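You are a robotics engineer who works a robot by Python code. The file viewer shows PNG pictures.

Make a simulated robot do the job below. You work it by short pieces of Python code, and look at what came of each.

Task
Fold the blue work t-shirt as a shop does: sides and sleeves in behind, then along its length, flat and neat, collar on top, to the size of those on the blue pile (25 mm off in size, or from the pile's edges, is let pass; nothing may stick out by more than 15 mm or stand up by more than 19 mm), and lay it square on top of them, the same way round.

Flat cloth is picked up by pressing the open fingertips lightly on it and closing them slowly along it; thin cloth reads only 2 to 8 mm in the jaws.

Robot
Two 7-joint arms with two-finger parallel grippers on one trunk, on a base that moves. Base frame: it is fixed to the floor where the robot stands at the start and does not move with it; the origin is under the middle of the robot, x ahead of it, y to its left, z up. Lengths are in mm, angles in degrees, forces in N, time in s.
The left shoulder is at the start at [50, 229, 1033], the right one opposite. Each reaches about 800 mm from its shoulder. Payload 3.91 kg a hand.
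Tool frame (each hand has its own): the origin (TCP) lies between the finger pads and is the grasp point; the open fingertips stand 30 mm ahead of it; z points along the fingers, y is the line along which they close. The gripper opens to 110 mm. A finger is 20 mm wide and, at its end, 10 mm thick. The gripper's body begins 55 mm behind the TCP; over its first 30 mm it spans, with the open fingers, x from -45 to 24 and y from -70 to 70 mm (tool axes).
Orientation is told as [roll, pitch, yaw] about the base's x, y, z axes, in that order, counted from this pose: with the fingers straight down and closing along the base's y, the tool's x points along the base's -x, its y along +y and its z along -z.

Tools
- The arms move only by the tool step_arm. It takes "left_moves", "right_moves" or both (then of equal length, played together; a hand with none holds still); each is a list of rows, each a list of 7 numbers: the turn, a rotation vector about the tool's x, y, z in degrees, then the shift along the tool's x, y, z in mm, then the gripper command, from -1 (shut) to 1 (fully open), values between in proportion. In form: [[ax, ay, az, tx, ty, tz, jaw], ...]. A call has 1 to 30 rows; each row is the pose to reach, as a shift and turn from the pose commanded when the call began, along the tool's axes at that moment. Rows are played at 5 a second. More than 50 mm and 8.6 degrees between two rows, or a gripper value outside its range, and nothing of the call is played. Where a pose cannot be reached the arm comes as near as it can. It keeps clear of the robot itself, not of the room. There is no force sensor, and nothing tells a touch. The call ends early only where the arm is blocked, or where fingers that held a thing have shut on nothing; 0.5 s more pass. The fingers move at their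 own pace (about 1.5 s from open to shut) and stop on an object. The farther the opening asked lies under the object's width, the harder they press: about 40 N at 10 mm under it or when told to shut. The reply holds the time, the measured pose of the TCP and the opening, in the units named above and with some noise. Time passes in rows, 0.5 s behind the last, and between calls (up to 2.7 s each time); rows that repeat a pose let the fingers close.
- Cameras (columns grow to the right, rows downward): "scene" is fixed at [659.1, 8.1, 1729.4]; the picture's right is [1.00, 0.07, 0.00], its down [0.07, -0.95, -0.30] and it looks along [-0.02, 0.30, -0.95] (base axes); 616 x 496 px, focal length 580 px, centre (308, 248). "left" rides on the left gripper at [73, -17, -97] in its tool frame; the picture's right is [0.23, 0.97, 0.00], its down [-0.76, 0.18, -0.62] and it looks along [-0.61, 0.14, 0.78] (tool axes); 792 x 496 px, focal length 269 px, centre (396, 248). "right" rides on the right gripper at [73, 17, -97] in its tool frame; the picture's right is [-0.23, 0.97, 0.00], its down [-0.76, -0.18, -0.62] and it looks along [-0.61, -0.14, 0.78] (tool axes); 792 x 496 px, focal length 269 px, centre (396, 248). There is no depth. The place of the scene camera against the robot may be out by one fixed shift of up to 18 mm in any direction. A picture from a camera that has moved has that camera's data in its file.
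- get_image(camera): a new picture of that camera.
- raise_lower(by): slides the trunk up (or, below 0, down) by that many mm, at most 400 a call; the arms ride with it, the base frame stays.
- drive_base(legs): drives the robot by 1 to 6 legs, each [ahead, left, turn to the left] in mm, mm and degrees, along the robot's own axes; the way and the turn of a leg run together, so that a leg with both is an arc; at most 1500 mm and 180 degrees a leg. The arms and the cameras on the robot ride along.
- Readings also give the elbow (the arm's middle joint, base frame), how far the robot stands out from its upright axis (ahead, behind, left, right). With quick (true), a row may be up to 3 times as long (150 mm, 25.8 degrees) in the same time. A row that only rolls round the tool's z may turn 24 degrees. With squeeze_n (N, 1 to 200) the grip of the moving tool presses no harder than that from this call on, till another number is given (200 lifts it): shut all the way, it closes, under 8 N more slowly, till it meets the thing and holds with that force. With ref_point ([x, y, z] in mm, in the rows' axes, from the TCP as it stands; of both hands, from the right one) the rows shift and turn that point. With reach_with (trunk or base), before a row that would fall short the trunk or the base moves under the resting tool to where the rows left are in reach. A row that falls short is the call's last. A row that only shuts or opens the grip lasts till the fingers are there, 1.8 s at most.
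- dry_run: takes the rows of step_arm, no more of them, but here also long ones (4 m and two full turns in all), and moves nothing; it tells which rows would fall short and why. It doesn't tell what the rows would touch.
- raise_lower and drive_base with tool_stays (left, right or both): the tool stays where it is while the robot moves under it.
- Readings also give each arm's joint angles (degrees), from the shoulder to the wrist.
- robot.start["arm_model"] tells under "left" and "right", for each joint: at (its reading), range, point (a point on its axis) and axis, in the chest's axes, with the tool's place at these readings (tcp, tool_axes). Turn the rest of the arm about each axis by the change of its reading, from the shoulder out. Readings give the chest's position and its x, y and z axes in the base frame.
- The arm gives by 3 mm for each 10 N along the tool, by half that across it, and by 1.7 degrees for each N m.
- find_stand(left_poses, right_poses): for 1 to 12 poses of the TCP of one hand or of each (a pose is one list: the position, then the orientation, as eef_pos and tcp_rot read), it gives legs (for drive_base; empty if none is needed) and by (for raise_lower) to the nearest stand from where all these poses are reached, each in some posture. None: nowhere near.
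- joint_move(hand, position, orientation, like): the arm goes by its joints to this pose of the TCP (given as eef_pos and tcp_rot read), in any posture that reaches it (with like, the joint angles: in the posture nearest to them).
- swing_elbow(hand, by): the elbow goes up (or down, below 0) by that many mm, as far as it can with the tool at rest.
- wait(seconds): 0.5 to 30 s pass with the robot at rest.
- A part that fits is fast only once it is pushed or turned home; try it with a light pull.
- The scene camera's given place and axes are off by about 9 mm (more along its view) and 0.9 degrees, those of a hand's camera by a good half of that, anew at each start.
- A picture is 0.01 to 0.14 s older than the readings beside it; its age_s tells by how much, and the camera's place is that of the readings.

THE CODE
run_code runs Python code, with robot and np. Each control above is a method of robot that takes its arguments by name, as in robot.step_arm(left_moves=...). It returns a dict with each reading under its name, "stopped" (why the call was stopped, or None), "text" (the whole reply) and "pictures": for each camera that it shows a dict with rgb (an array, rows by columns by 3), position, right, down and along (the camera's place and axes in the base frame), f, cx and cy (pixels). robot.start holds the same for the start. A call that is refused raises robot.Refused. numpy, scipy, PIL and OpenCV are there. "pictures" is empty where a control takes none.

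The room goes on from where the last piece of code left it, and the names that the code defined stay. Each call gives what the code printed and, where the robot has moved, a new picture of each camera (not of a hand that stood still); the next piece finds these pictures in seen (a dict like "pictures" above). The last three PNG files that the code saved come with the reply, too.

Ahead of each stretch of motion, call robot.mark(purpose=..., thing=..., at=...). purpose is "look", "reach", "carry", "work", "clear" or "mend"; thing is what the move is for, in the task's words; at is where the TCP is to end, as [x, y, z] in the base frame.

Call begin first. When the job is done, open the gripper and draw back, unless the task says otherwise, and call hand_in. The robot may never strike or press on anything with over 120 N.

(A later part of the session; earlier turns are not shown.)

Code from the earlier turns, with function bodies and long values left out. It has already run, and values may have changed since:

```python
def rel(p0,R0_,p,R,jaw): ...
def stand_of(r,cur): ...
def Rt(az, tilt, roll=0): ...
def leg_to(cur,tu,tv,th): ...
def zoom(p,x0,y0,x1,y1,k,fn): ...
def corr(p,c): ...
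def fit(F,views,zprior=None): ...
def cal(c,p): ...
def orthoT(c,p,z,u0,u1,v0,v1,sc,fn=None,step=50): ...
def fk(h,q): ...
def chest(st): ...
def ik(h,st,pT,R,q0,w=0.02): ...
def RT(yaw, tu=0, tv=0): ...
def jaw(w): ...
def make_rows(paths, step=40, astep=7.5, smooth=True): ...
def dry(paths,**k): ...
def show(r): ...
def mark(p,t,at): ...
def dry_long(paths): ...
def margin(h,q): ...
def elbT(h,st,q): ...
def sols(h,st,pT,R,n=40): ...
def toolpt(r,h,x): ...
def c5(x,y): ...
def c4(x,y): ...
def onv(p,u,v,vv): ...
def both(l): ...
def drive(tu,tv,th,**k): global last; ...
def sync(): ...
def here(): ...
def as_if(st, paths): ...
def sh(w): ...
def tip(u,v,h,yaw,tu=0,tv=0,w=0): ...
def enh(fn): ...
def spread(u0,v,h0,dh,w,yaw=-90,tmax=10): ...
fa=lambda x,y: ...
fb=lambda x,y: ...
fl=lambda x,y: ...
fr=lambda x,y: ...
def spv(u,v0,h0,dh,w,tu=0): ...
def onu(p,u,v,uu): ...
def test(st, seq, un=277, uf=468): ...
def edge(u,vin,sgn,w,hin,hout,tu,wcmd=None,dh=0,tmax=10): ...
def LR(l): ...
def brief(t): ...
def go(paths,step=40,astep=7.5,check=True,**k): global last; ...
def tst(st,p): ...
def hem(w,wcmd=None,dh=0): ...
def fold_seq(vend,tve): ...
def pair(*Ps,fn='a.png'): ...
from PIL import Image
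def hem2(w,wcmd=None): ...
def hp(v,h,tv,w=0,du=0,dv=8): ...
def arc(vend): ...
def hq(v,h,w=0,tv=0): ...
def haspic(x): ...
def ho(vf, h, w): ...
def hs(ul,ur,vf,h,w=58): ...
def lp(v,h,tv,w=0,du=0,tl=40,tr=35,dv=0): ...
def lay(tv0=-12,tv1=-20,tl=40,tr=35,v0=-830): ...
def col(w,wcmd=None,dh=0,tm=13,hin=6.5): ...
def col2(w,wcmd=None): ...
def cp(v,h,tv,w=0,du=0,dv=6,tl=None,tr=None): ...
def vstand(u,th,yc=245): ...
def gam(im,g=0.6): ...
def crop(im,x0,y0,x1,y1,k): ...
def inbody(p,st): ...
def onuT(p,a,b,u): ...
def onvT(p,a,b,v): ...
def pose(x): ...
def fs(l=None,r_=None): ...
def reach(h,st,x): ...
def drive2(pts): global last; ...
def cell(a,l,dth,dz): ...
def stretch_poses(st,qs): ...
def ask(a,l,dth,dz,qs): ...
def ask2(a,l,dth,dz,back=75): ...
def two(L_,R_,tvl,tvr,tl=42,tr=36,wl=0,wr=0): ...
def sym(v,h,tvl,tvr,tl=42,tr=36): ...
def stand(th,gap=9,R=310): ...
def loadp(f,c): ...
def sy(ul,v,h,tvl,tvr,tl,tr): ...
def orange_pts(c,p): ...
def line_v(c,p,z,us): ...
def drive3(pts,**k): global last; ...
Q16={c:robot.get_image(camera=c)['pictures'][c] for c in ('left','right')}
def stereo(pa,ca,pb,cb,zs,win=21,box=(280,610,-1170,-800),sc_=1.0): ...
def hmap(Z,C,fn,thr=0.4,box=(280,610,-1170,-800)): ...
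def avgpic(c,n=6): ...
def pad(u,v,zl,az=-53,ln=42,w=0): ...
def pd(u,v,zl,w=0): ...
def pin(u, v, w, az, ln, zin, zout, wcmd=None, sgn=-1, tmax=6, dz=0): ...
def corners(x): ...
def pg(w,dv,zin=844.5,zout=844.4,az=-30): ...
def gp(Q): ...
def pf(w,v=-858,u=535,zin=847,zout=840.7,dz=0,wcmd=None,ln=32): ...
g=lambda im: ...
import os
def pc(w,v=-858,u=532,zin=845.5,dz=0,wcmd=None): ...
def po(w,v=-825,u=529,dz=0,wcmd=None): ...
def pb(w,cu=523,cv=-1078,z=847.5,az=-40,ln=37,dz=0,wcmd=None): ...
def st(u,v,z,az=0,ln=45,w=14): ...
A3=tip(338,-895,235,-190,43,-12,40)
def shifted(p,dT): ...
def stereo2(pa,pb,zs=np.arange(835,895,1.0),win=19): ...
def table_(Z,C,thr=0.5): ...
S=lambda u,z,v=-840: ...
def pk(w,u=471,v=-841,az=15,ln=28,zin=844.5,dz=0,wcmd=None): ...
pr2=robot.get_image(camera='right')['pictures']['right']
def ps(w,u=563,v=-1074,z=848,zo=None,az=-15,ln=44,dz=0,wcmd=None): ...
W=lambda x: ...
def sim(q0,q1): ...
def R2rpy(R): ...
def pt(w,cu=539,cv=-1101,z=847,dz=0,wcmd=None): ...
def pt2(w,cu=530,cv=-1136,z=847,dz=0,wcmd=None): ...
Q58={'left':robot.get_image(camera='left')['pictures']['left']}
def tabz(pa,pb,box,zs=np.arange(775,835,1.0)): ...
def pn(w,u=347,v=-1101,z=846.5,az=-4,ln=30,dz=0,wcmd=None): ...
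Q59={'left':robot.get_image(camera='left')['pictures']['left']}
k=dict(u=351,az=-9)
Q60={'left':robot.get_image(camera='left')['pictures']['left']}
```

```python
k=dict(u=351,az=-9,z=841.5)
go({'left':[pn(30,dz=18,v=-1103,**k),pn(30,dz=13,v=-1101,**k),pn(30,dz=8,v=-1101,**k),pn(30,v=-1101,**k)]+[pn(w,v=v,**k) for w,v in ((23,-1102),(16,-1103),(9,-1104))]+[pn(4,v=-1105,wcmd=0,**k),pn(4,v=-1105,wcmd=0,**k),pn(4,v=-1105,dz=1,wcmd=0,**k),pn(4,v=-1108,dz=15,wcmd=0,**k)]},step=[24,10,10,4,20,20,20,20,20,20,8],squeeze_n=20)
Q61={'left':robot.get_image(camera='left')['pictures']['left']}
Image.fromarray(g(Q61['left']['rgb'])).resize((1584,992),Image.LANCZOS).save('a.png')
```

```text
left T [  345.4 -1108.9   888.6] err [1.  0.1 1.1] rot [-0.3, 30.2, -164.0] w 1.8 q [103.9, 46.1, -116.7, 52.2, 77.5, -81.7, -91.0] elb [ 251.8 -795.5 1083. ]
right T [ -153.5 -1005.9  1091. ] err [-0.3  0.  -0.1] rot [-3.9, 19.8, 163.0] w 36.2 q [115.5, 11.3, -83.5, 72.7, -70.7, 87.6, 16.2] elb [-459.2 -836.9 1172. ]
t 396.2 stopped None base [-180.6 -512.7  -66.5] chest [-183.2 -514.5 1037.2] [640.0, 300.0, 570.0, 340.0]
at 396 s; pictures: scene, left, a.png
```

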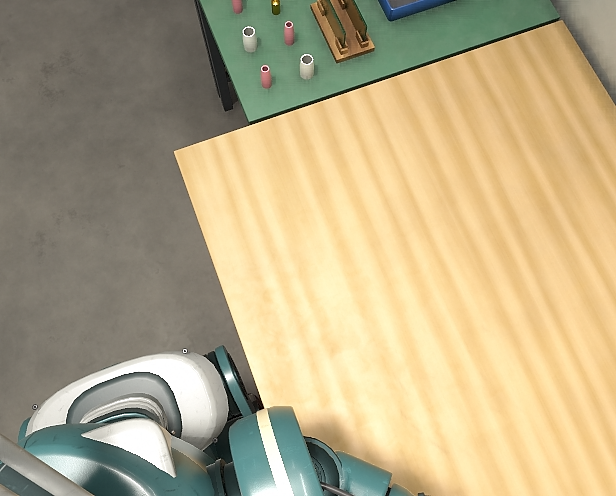

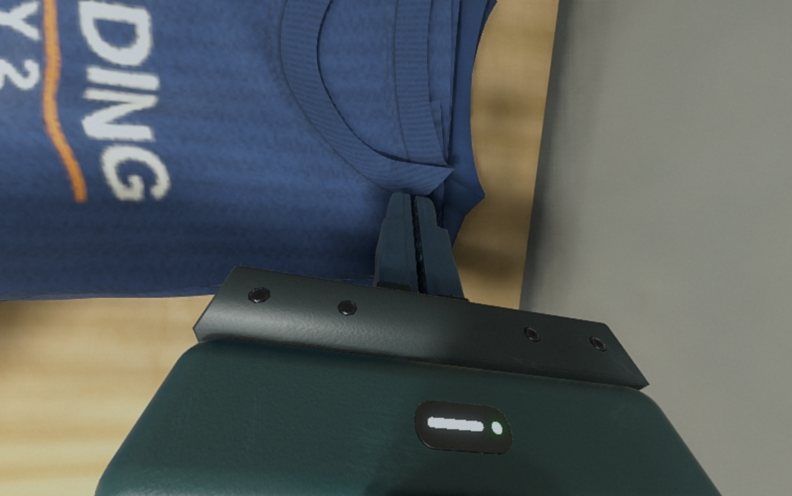

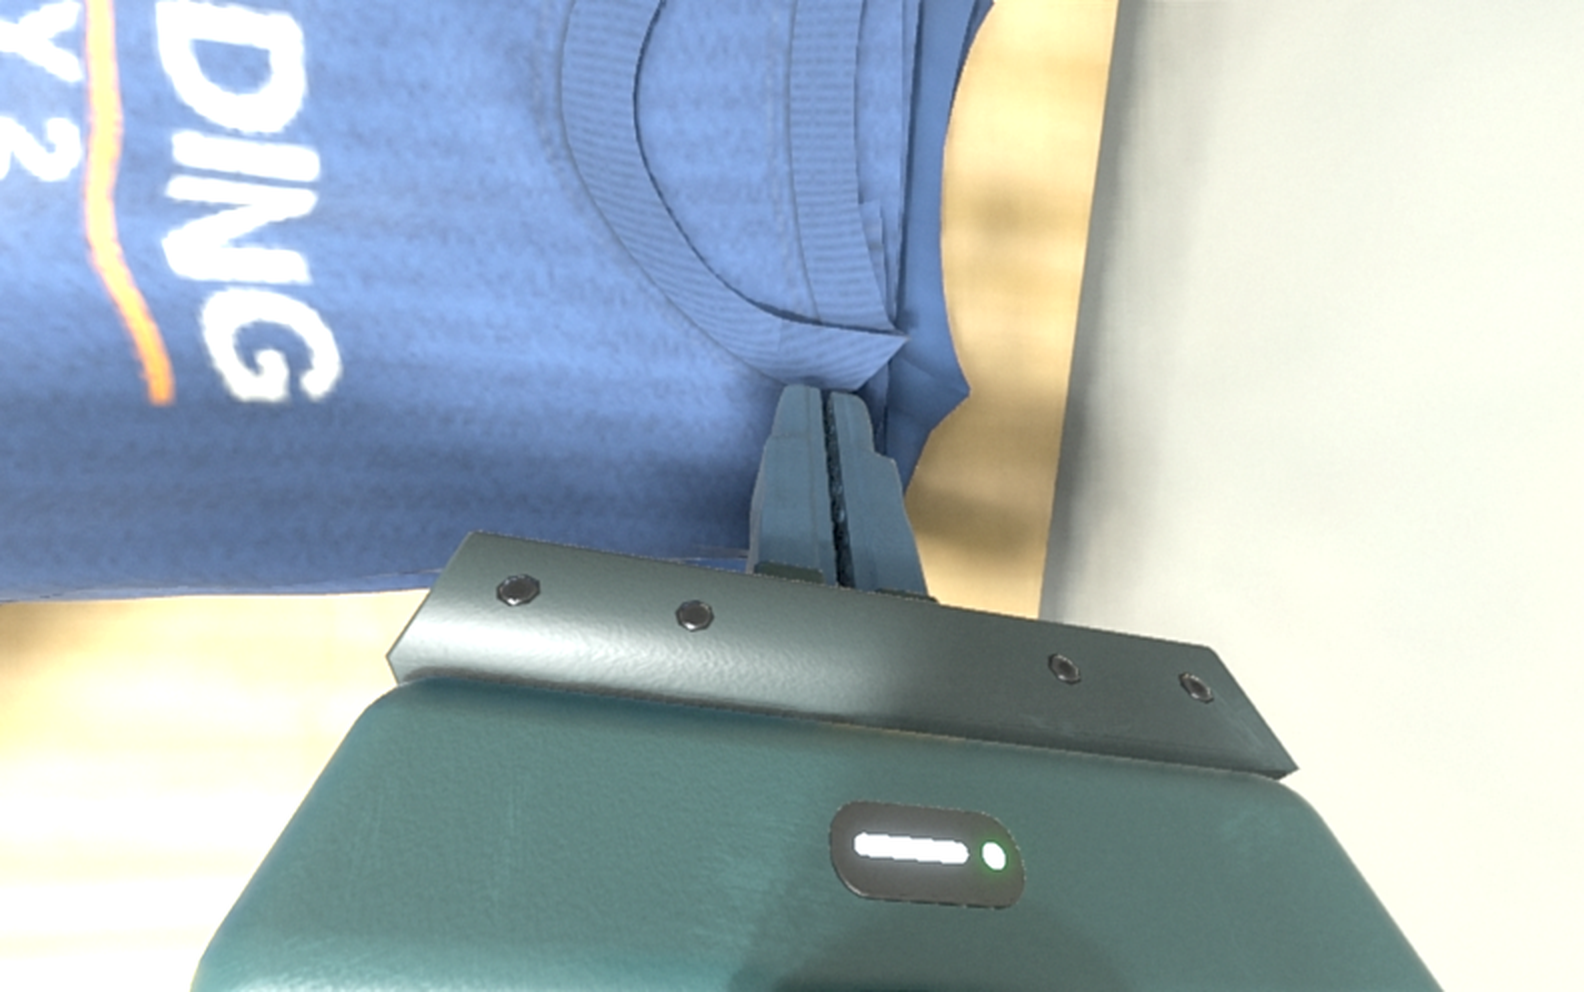

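```python
k=dict(az=-12,z=841.5)
mark('mend','shoulder of the blue work t-shirt',pn(4,u=342,v=-1128,dz=6,**k)[0])
go({'left':[pn(4,u=342,v=-1128,dz=14,wcmd=0,**k)]},step=6)
Q62={'left':robot.get_image(camera='left')['pictures']['left']}
Image.fromarray(g(Q62['left']['rgb'])).resize((1584,992),Image.LANCZOS).save('a.png')
Image.fromarray(np.hstack([g(orthoT('left',Q['left'],851,280,520,-1190,-900,3.2,None,20)) for Q in (Q60,Q62)])).save('b.png')
pr3=robot.get_image(camera='right')['pictures']['right']
Image.fromarray(np.hstack([g(orthoT('right',p_,850,240,400,-960,-760,3,None,20)) for p_ in (Q16['right'],pr2,pr3)])).save('c.png')
```

```text
left T [  336.6 -1128.3   887.9] err [1.2 0.4 1.4] rot [-0.1, 30.1, -167.0] w 1.8 q [101.9, 42.4, -115.4, 46.7, 78.1, -79.9, -95.2] elb [ 236.8 -809.5 1078.9]
right T [ -153.4 -1005.8  1091. ] err [-0.3  0.1 -0.1] rot [-3.9, 19.8, 163.0] w 36.2 q [115.4, 11.3, -83.5, 72.7, -70.7, 87.6, 16.2] elb [-459.4 -837.  1170.9]
t 397.5 stopped None base [-180.6 -512.7  -66.5] chest [-183.2 -514.4 1037.2] [660.0, 300.0, 560.0, 340.0]
at 398 s; pictures: scene, left, a.png, b.png, c.png
```

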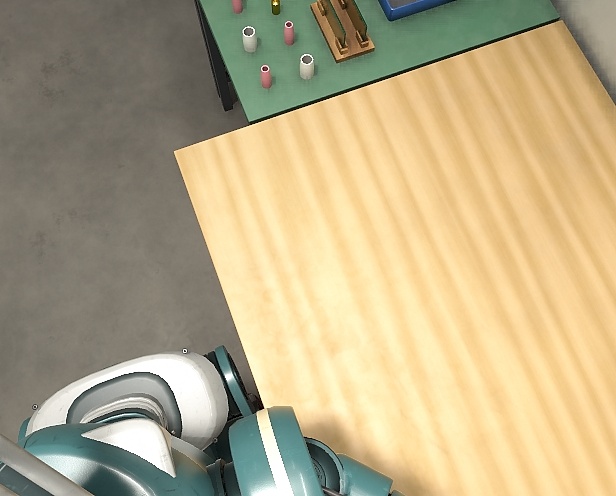

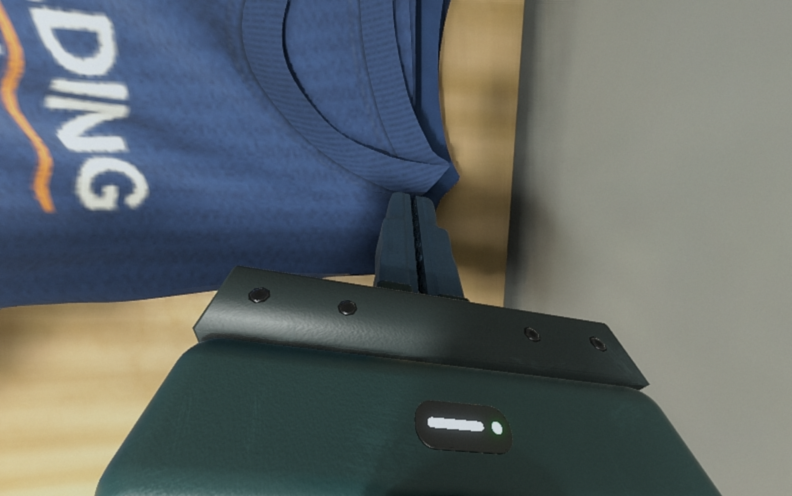

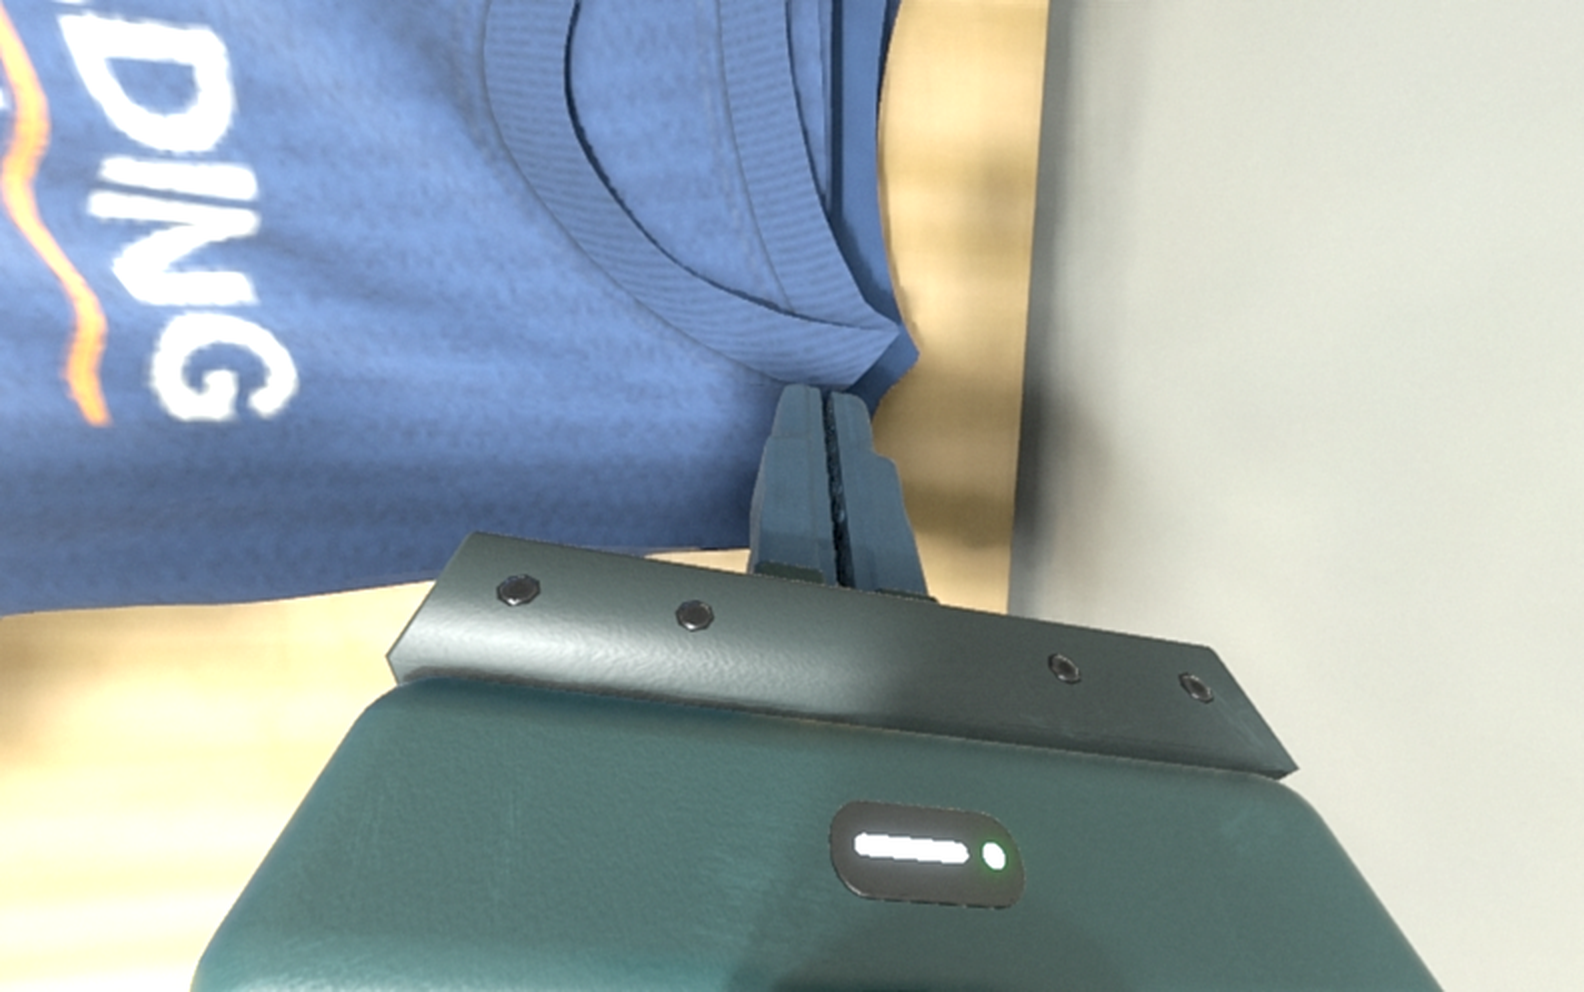

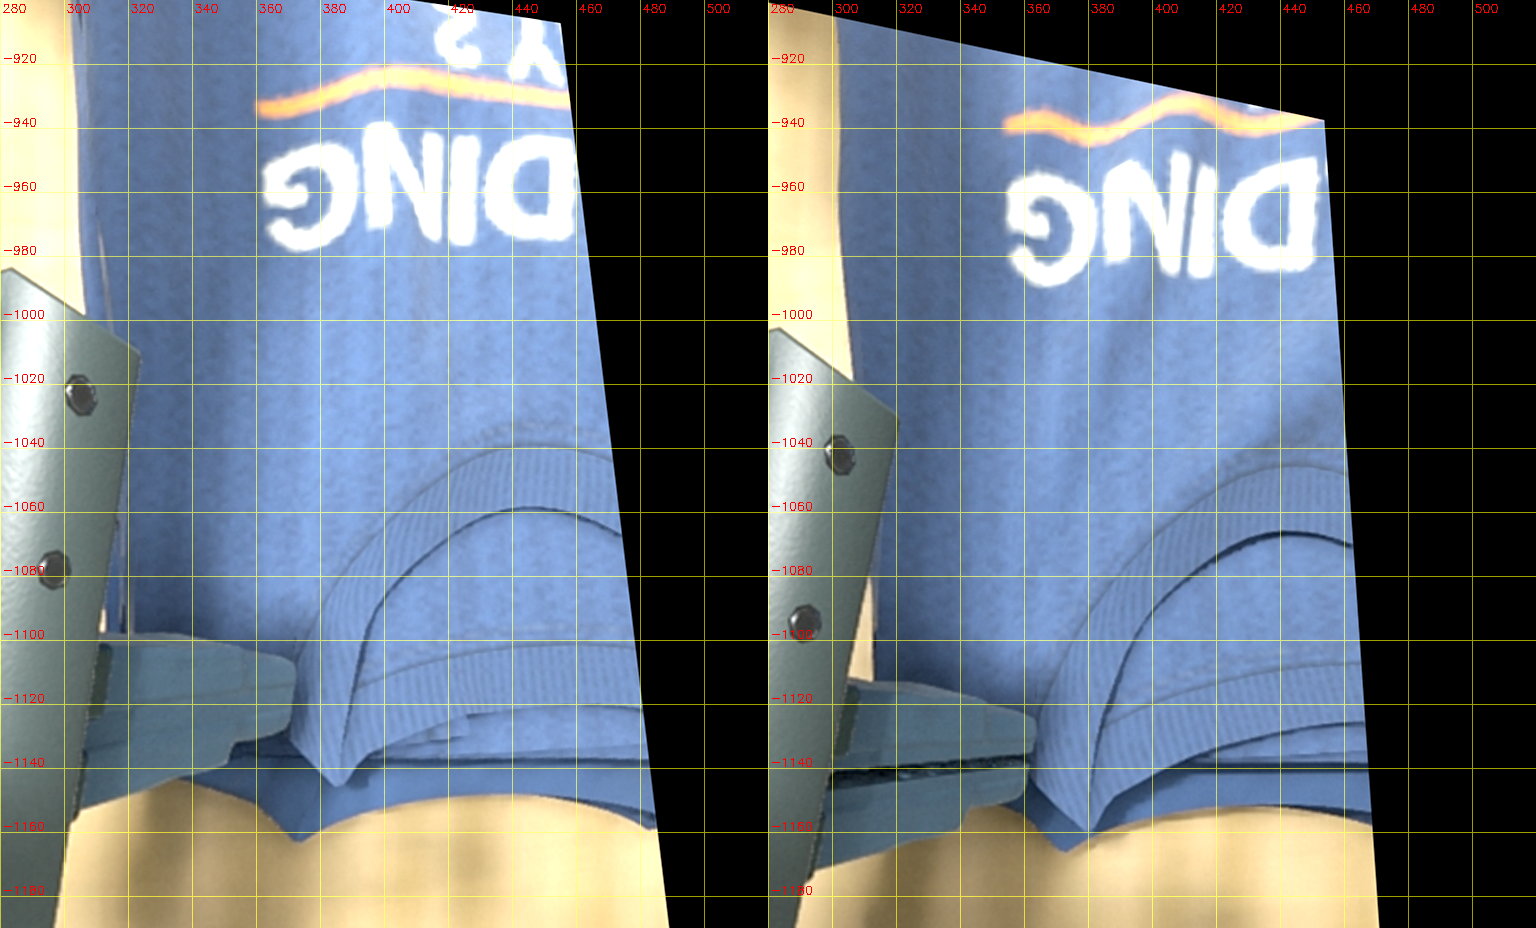

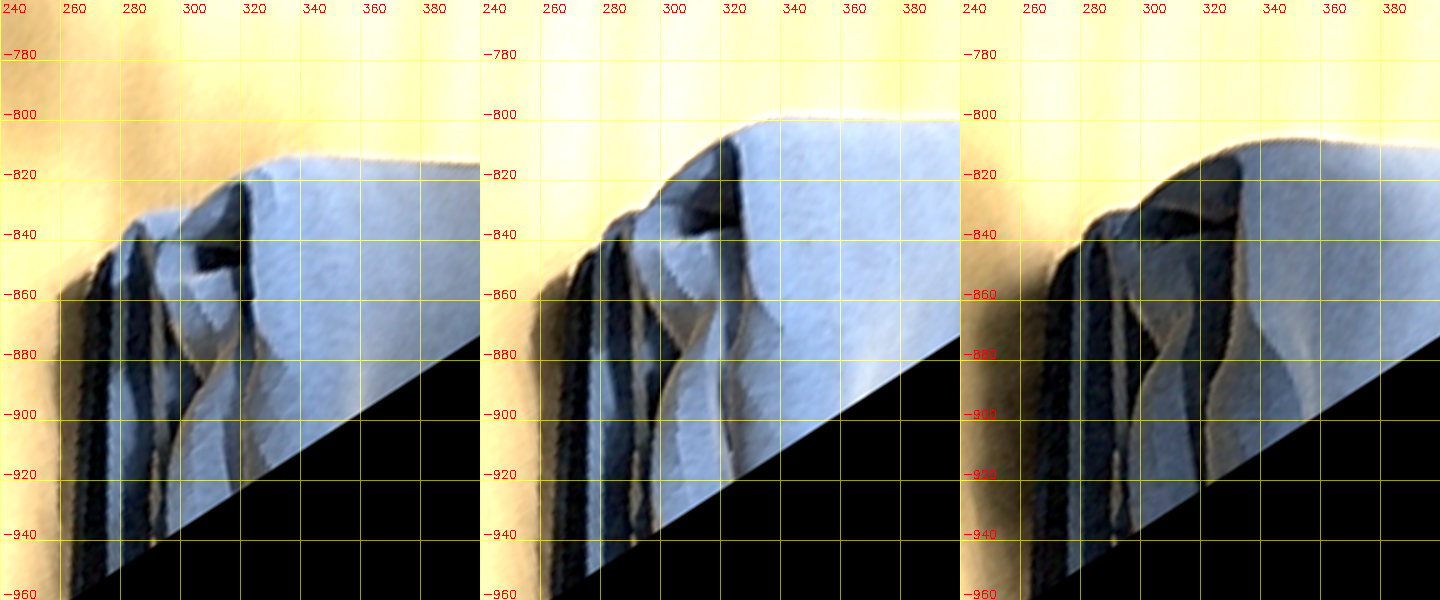

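```python
k=dict(az=-12,z=841.5,u=342)
A5=tip(350,-1030,190,-188,38,-8,58)
mark('clear','blue work t-shirt',A3[0])
go({'left':[pn(4,v=-1123,dz=6,wcmd=0,**k),pn(12,v=-1119,dz=7,wcmd=20,**k),pn(22,v=-1114,dz=10,wcmd=28,**k),pn(28,v=-1108,dz=45,wcmd=36,**k),A5]},step=[5,10,10,20,48])
Q63={'left':robot.get_image(camera='left')['pictures']['left']}
A6=tip(365,-905,200,-190,40,-10,58)
print(tst(None,{'left':[A6]}))
go({'left':[A6]},step=45)
Q64={'left':robot.get_image(camera='left')['pictures']['left']}
Image.fromarray(Q63['left']['rgb']).resize((1584,992),Image.LANCZOS).save('a.png')
Image.fromarray(g(orthoT('left',Q63['left'],852,250,640,-1200,-770,2.5,None,50))).save('b.png')
Z,C=stereo2(Q63['left'],Q64['left'],np.arange(830,900,1.0));table_(Z,C);hmap(Z,C,'c.png')
```

```text
left T [  332.3 -1025.2  1017.6] err [0.7 0.9 1. ] rot [3.4, 39.0, -161.7] w 57.8 q [125.9, 60.4, -118.0, 83.7, 67.1, -100.1, -82.7] elb [ 303.1 -714.4 1129. ]
right T [ -153.5 -1006.1  1090.7] err [-0.3 -0.2 -0.4] rot [-3.9, 19.8, 163.0] w 36.2 q [115.4, 11.3, -83.5, 72.8, -70.7, 87.6, 16.3] elb [-459.2 -837.1 1171.8]
t 399.9 stopped None base [-180.6 -512.7  -66.5] chest [-183.2 -514.7 1037.5] [560.0, 300.0, 560.0, 340.0]
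every row is in reach
left T [ 346.3 -900.2 1026.8] err [0.5 0.  1. ] rot [3.4, 41.3, -163.6] w 57.8 q [136.4, 83.7, -114.1, 111.9, 58.8, -114.7, -86.7] elb [ 349.8 -616.4 1069.8]
right T [ -153.7 -1006.2  1090.7] err [-0.6 -0.3 -0.4] rot [-3.9, 19.8, 163.0] w 36.2 q [115.4, 11.3, -83.5, 72.8, -70.7, 87.6, 16.3] elb [-459.2 -837.1 1171.8]
t 401.0 stopped None base [-180.6 -512.8  -66.5] chest [-183.3 -514.8 1037.6] [560.0, 300.0, 600.0, 340.0]
offset 1.0 0.92
     [320, 340, 360, 380, 400, 420, 440, 460, 480, 500, 520, 540, 560]
-840 [0, 0, 0, 0, 0, 860, 857, 866, 868, 868, 868, 837, 0]
-860 [0, 0, 0, 0, 0, 861, 867, 870, 870, 870, 867, 852, 0]
-880 [899, 0, 0, 0, 0, 0, 866, 869, 872, 871, 868, 863, 0]
-900 [870, 862, 863, 867, 873, 864, 860, 867, 873, 873, 870, 867, 0]
-920 [869, 860, 861, 860, 863, 863, 857, 866, 870, 874, 872, 871, 887]
-940 [0, 858, 859, 857, 862, 858, 857, 862, 863, 871, 874, 872, 852]
-960 [0, 870, 855, 855, 860, 854, 856, 857, 860, 872, 872, 868, 845]
-980 [0, 0, 0, 858, 857, 851, 853, 857, 860, 867, 866, 860, 838]
-1000 [0, 0, 0, 0, 0, 851, 854, 859, 857, 866, 864, 888, 866]
-1020 [0, 0, 0, 0, 0, 853, 855, 851, 851, 859, 857, 864, 862]
-1040 [898, 0, 892, 0, 855, 858, 847, 846, 849, 855, 855, 886, 862]
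-1060 [859, 0, 874, 854, 856, 853, 843, 0, 849, 851, 853, 885, 861]
-1080 [874, 857, 855, 856, 851, 847, 844, 844, 857, 851, 852, 859, 860]
-1100 [859, 858, 853, 853, 847, 845, 843, 844, 845, 854, 853, 856, 857]
-1120 [842, 0, 899, 0, 847, 0, 858, 844, 847, 849, 892, 846, 889]
at 401 s; pictures: scene, left, a.png, b.png, c.png
```

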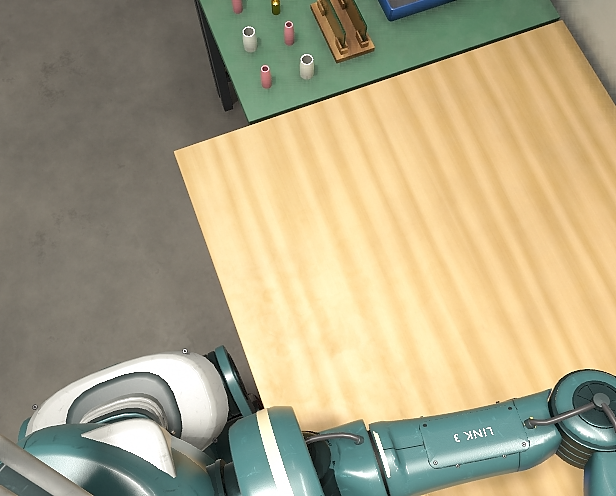

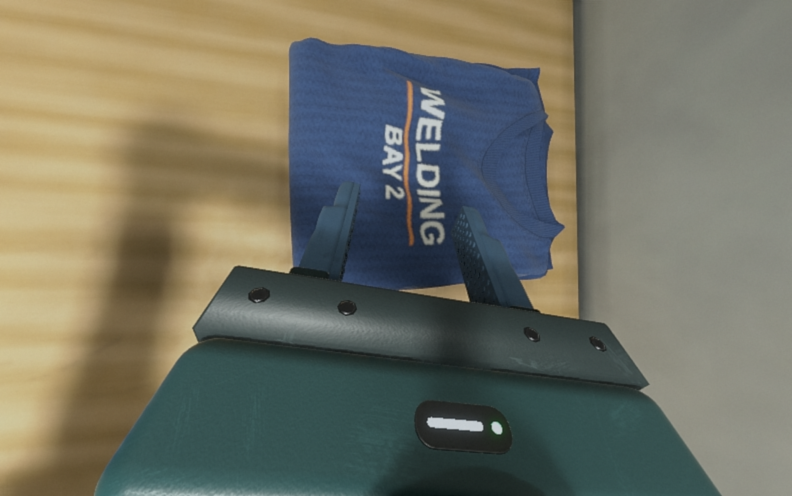

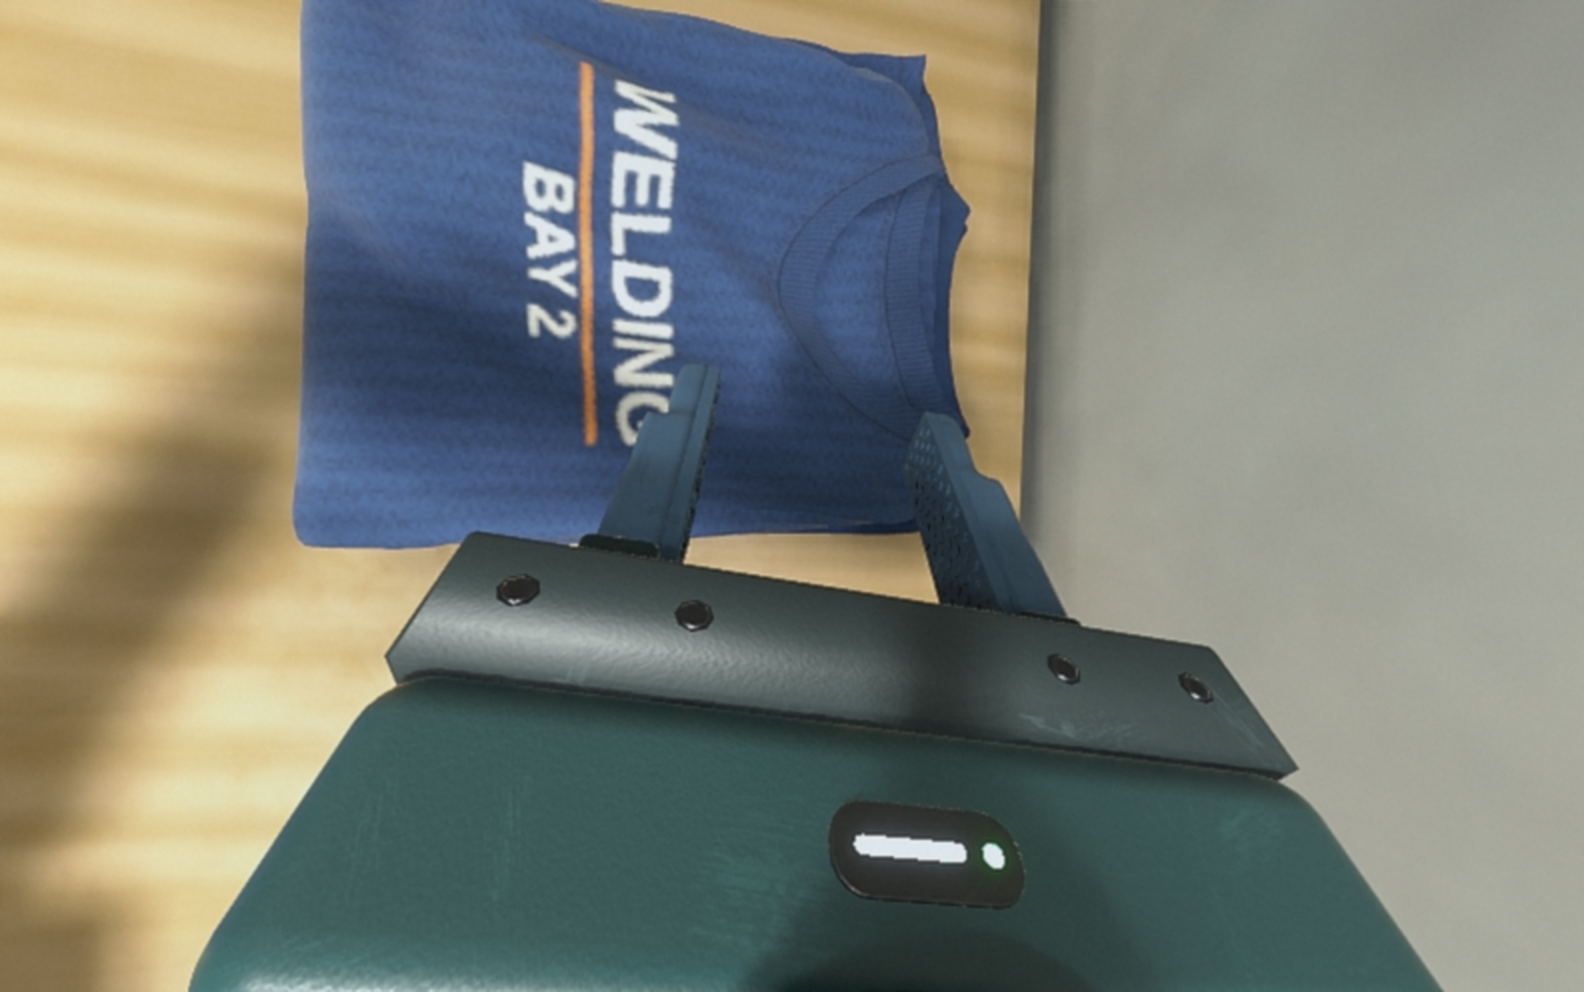

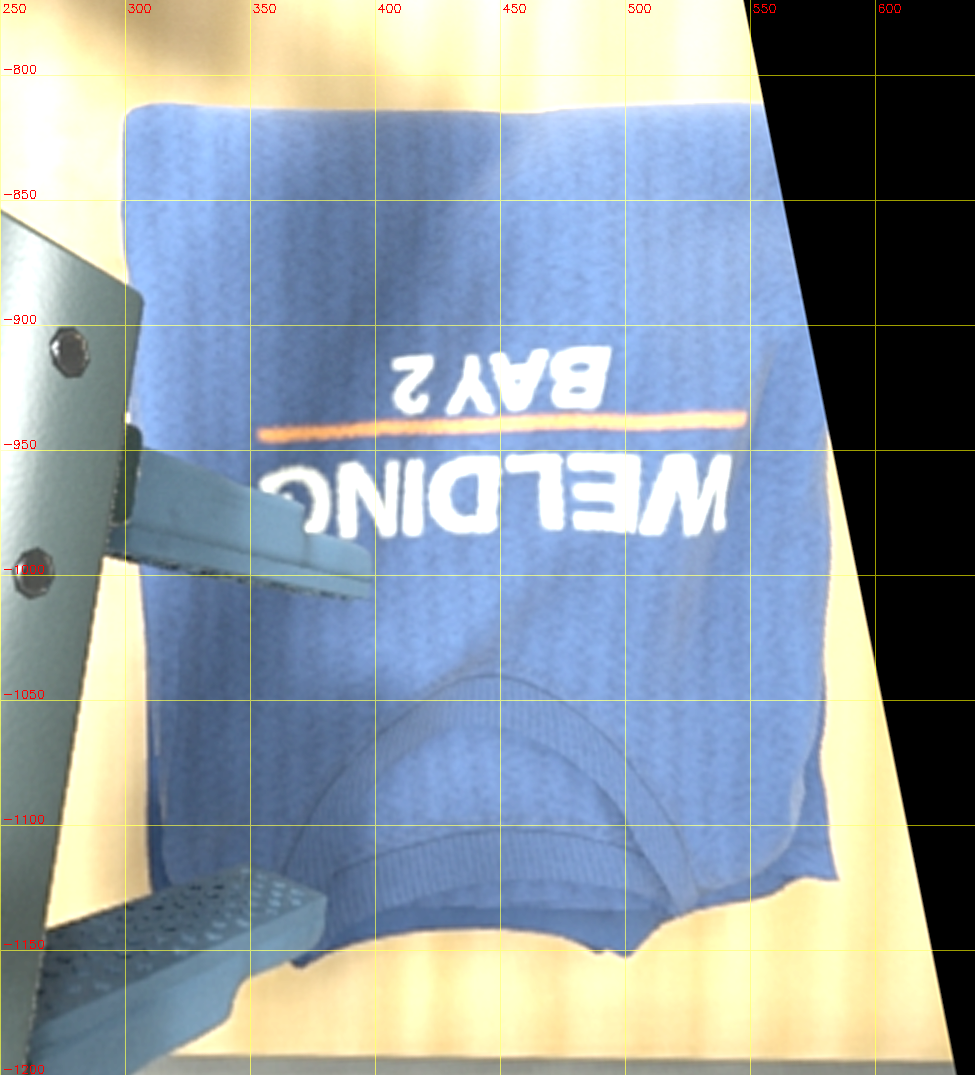

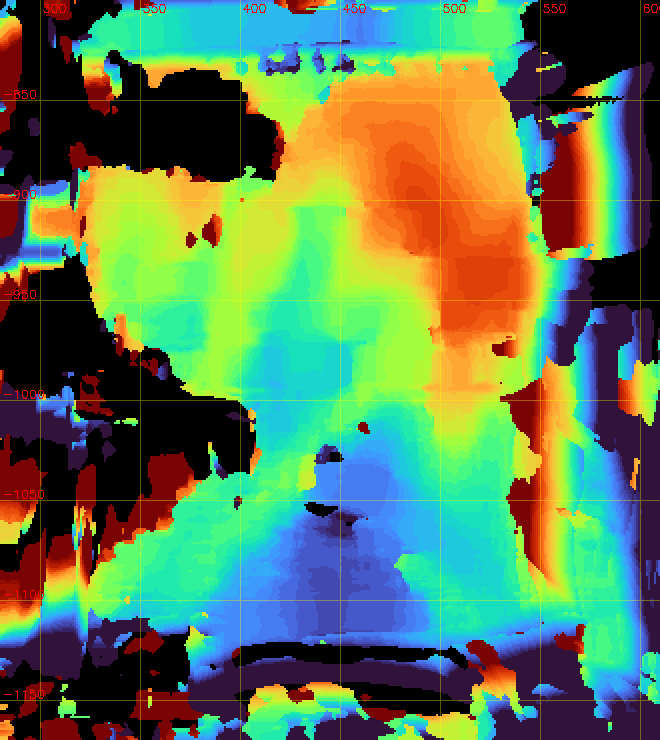

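```python
Pf=lambda z: pad(497,-908,z,-12,38,50)
Pn=lambda z: pad(355,-862,z,-12,34,44)
print(tst(None,{'left':[Pf(900),Pf(848),Pf(900),Pn(900),Pn(848),Pn(900),A6]}),corners(Pf(848)),corners(Pn(848)))
mark('work','fold of the blue work t-shirt',Pf(848)[0])
go({'left':[Pf(900),Pf(872),Pf(847.5),Pf(847.4)]},step=[48,28,9,9])
Q65={'left':robot.get_image(camera='left')['pictures']['left']}
Image.fromarray(g(Q65['left']['rgb'])).resize((1584,992),Image.LANCZOS).save('a.png')
```

```text
every row is in reach [[492.0, -932.0, 848.0], [502.0, -884.0, 848.0], [404.0, -960.0, 893.0], [433.0, -823.0, 893.0]] [[350.0, -884.0, 848.0], [360.0, -840.0, 848.0], [266.0, -915.0, 899.0], [295.0, -778.0, 899.0]]
left T [ 487.6 -904.8  879.2] err [0.9 1.  2. ] rot [-0.2, 38.2, -167.1] w 49.6 q [119.9, 92.8, -120.1, 91.8, 50.9, -82.9, -99.0] elb [ 355.2 -581.1 1030.1]
right T [ -153.7 -1005.7  1091. ] err [-0.5  0.3 -0.1] rot [-3.9, 19.8, 163.0] w 36.2 q [115.4, 11.3, -83.5, 72.8, -70.7, 87.6, 16.3] elb [-459.2 -837.1 1171.8]
t 403.0 stopped None base [-180.6 -512.7  -66.5] chest [-183.3 -514.3 1037.6] [560.0, 300.0, 710.0, 340.0]
at 404 s; pictures: scene, left, a.png
```

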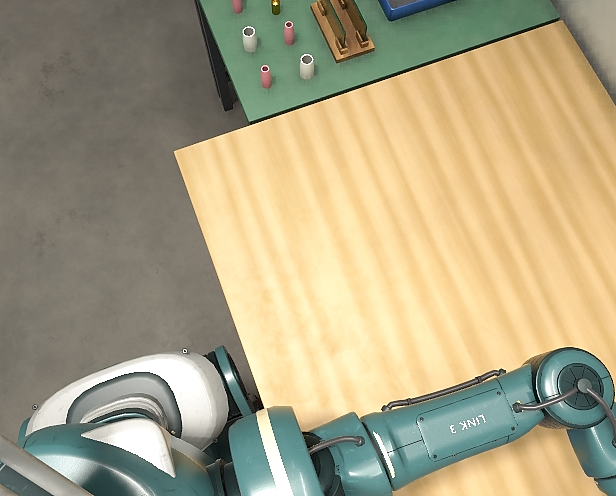

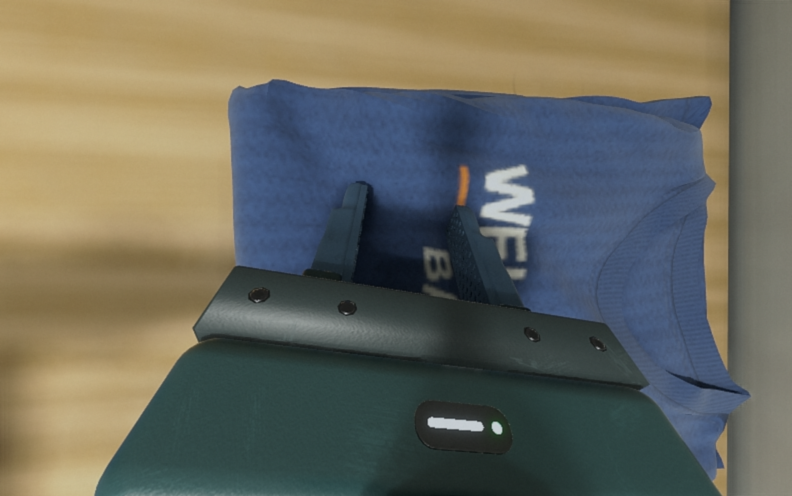

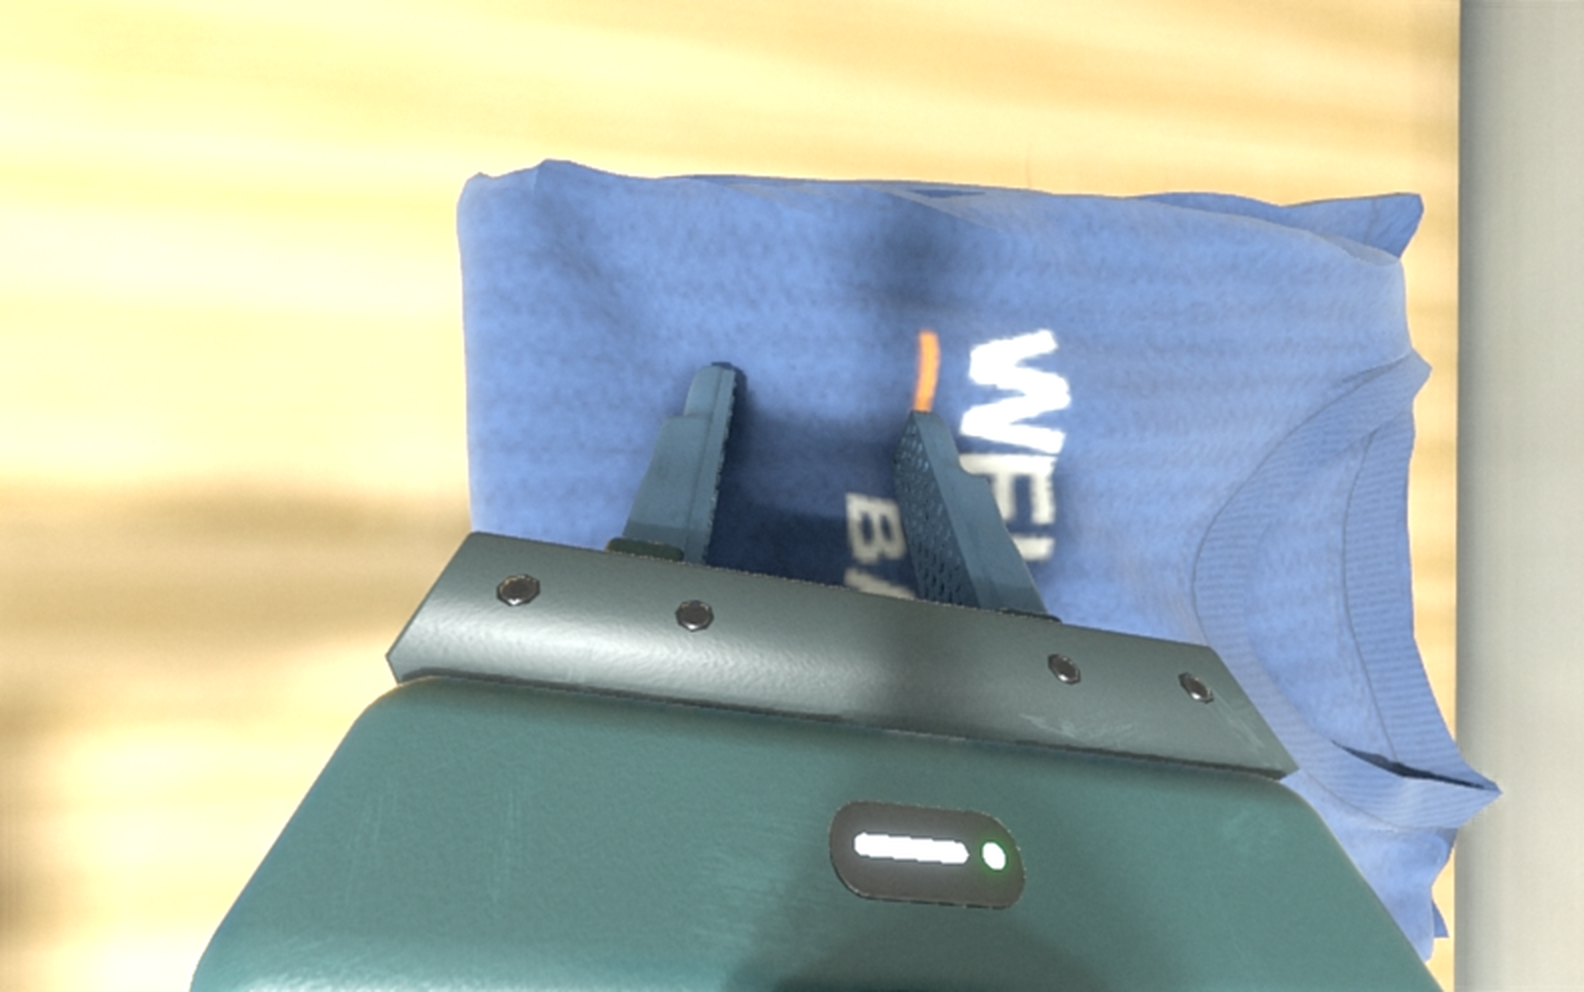

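```python
mark('work','fold of the blue work t-shirt',Pn(846)[0])
go({'left':[Pf(885),pad(470,-899,905,-12,37,49),pad(375,-868,905,-12,35,45),Pn(885),Pn(870),Pn(845.5),Pn(845.4)]},step=[20,40,48,30,20,9,9])
Q66={'left':robot.get_image(camera='left')['pictures']['left']}
mark('clear','blue work t-shirt',A5[0])
go({'left':[Pn(895),A6]},step=[25,45])
Q67={'left':robot.get_image(camera='left')['pictures']['left']}
go({'left':[A5]},step=45)
Q68={'left':robot.get_image(camera='left')['pictures']['left']}
Z0,C0=Z,C
Z,C=stereo2(Q68['left'],Q67['left'],np.arange(830,900,1.0));table_(Z,C);hmap(Z0,C0,'d.png');hmap(Z,C,'c.png')
Image.fromarray(np.hstack([np.array(Image.open('d.png')),np.array(Image.open('c.png'))])).save('c.png');os.remove('d.png')
Image.fromarray(g(Q66['left']['rgb'])).resize((1584,992),Image.LANCZOS).save('a.png')
Image.fromarray(np.hstack([g(orthoT('left',Q['left'],852,270,620,-1190,-780,2.3,None,50)) for Q in (Q67,Q68)])).save('b.png')
```

```text
left T [ 347.4 -859.   878.5] err [0.7 1.2 2.6] rot [-0.1, 34.3, -167.0] w 43.6 q [124.0, 97.8, -121.7, 121.3, 53.5, -101.1, -81.0] elb [ 354.6 -558.7 1014.8]
right T [ -153.8 -1005.6  1091. ] err [-0.6  0.3 -0.1] rot [-3.9, 19.8, 163.0] w 36.2 q [115.4, 11.3, -83.5, 72.8, -70.7, 87.5, 16.3] elb [-459.2 -837.1 1171.8]
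t 406.1 stopped None base [-180.6 -512.7  -66.5] chest [-183.4 -514.  1038. ] [560.0, 300.0, 600.0, 340.0]
left T [ 346.  -899.7 1027.4] err [0.2 0.5 1.6] rot [3.2, 41.2, -163.8] w 58.0 q [128.9, 83.9, -106.0, 111.8, 58.1, -115.6, -87.2] elb [ 350.4 -617.4 1065.9]
right T [ -153.4 -1005.7  1090.9] err [-0.2  0.2 -0.2] rot [-3.9, 19.8, 163.0] w 36.2 q [115.4, 11.3, -83.5, 72.8, -70.7, 87.5, 16.3] elb [-459.2 -837.1 1171.8]
t 407.5 stopped None base [-180.6 -512.7  -66.5] chest [-183.  -514.3 1037.9] [560.0, 300.0, 600.0, 340.0]
left T [  331.9 -1025.1  1017.8] err [0.3 1.  1.2] rot [2.7, 38.8, -161.9] w 58.0 q [122.3, 60.8, -112.5, 83.0, 65.1, -102.4, -83.9] elb [ 304.4 -718.6 1118.8]
right T [ -153.5 -1005.7  1091.3] err [-0.3  0.3  0.2] rot [-3.9, 19.8, 163.0] w 36.2 q [115.5, 11.3, -83.4, 72.6, -70.6, 87.7, 16.2] elb [-458.9 -836.1 1171.1]
t 408.5 stopped None base [-180.6 -512.7  -66.5] chest [-183.2 -514.2 1036.6] [560.0, 300.0, 560.0, 330.0]
offset 1.0 0.9
     [320, 340, 360, 380, 400, 420, 440, 460, 480, 500, 520, 540, 560]
-840 [0, 0, 0, 0, 0, 859, 859, 865, 866, 865, 865, 833, 0]
-860 [0, 0, 0, 0, 0, 862, 867, 869, 868, 865, 862, 847, 0]
-880 [0, 0, 0, 0, 0, 0, 866, 868, 870, 864, 863, 861, 0]
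-900 [870, 859, 859, 865, 861, 862, 859, 865, 869, 867, 866, 866, 0]
-920 [869, 858, 860, 861, 861, 860, 857, 863, 867, 866, 870, 870, 888]
-940 [0, 857, 859, 858, 862, 858, 856, 860, 858, 861, 872, 871, 851]
-960 [0, 881, 856, 857, 862, 854, 857, 857, 857, 860, 871, 868, 845]
-980 [0, 0, 0, 860, 859, 853, 853, 858, 859, 863, 866, 868, 840]
-1000 [0, 0, 0, 0, 0, 851, 854, 858, 856, 864, 863, 889, 866]
-1020 [860, 0, 0, 0, 858, 853, 855, 850, 852, 859, 858, 888, 863]
-1040 [892, 0, 0, 0, 855, 858, 848, 846, 849, 855, 856, 888, 864]
-1060 [0, 0, 875, 855, 856, 853, 843, 0, 849, 852, 854, 887, 862]
-1080 [872, 858, 856, 855, 873, 847, 843, 844, 859, 853, 851, 860, 863]
-1100 [859, 853, 853, 853, 848, 845, 843, 843, 845, 858, 854, 855, 867]
-1120 [842, 0, 0, 0, 847, 0, 846, 844, 846, 849, 0, 848, 890]
at 408 s; pictures: scene, left, c.png, a.png, b.png
```

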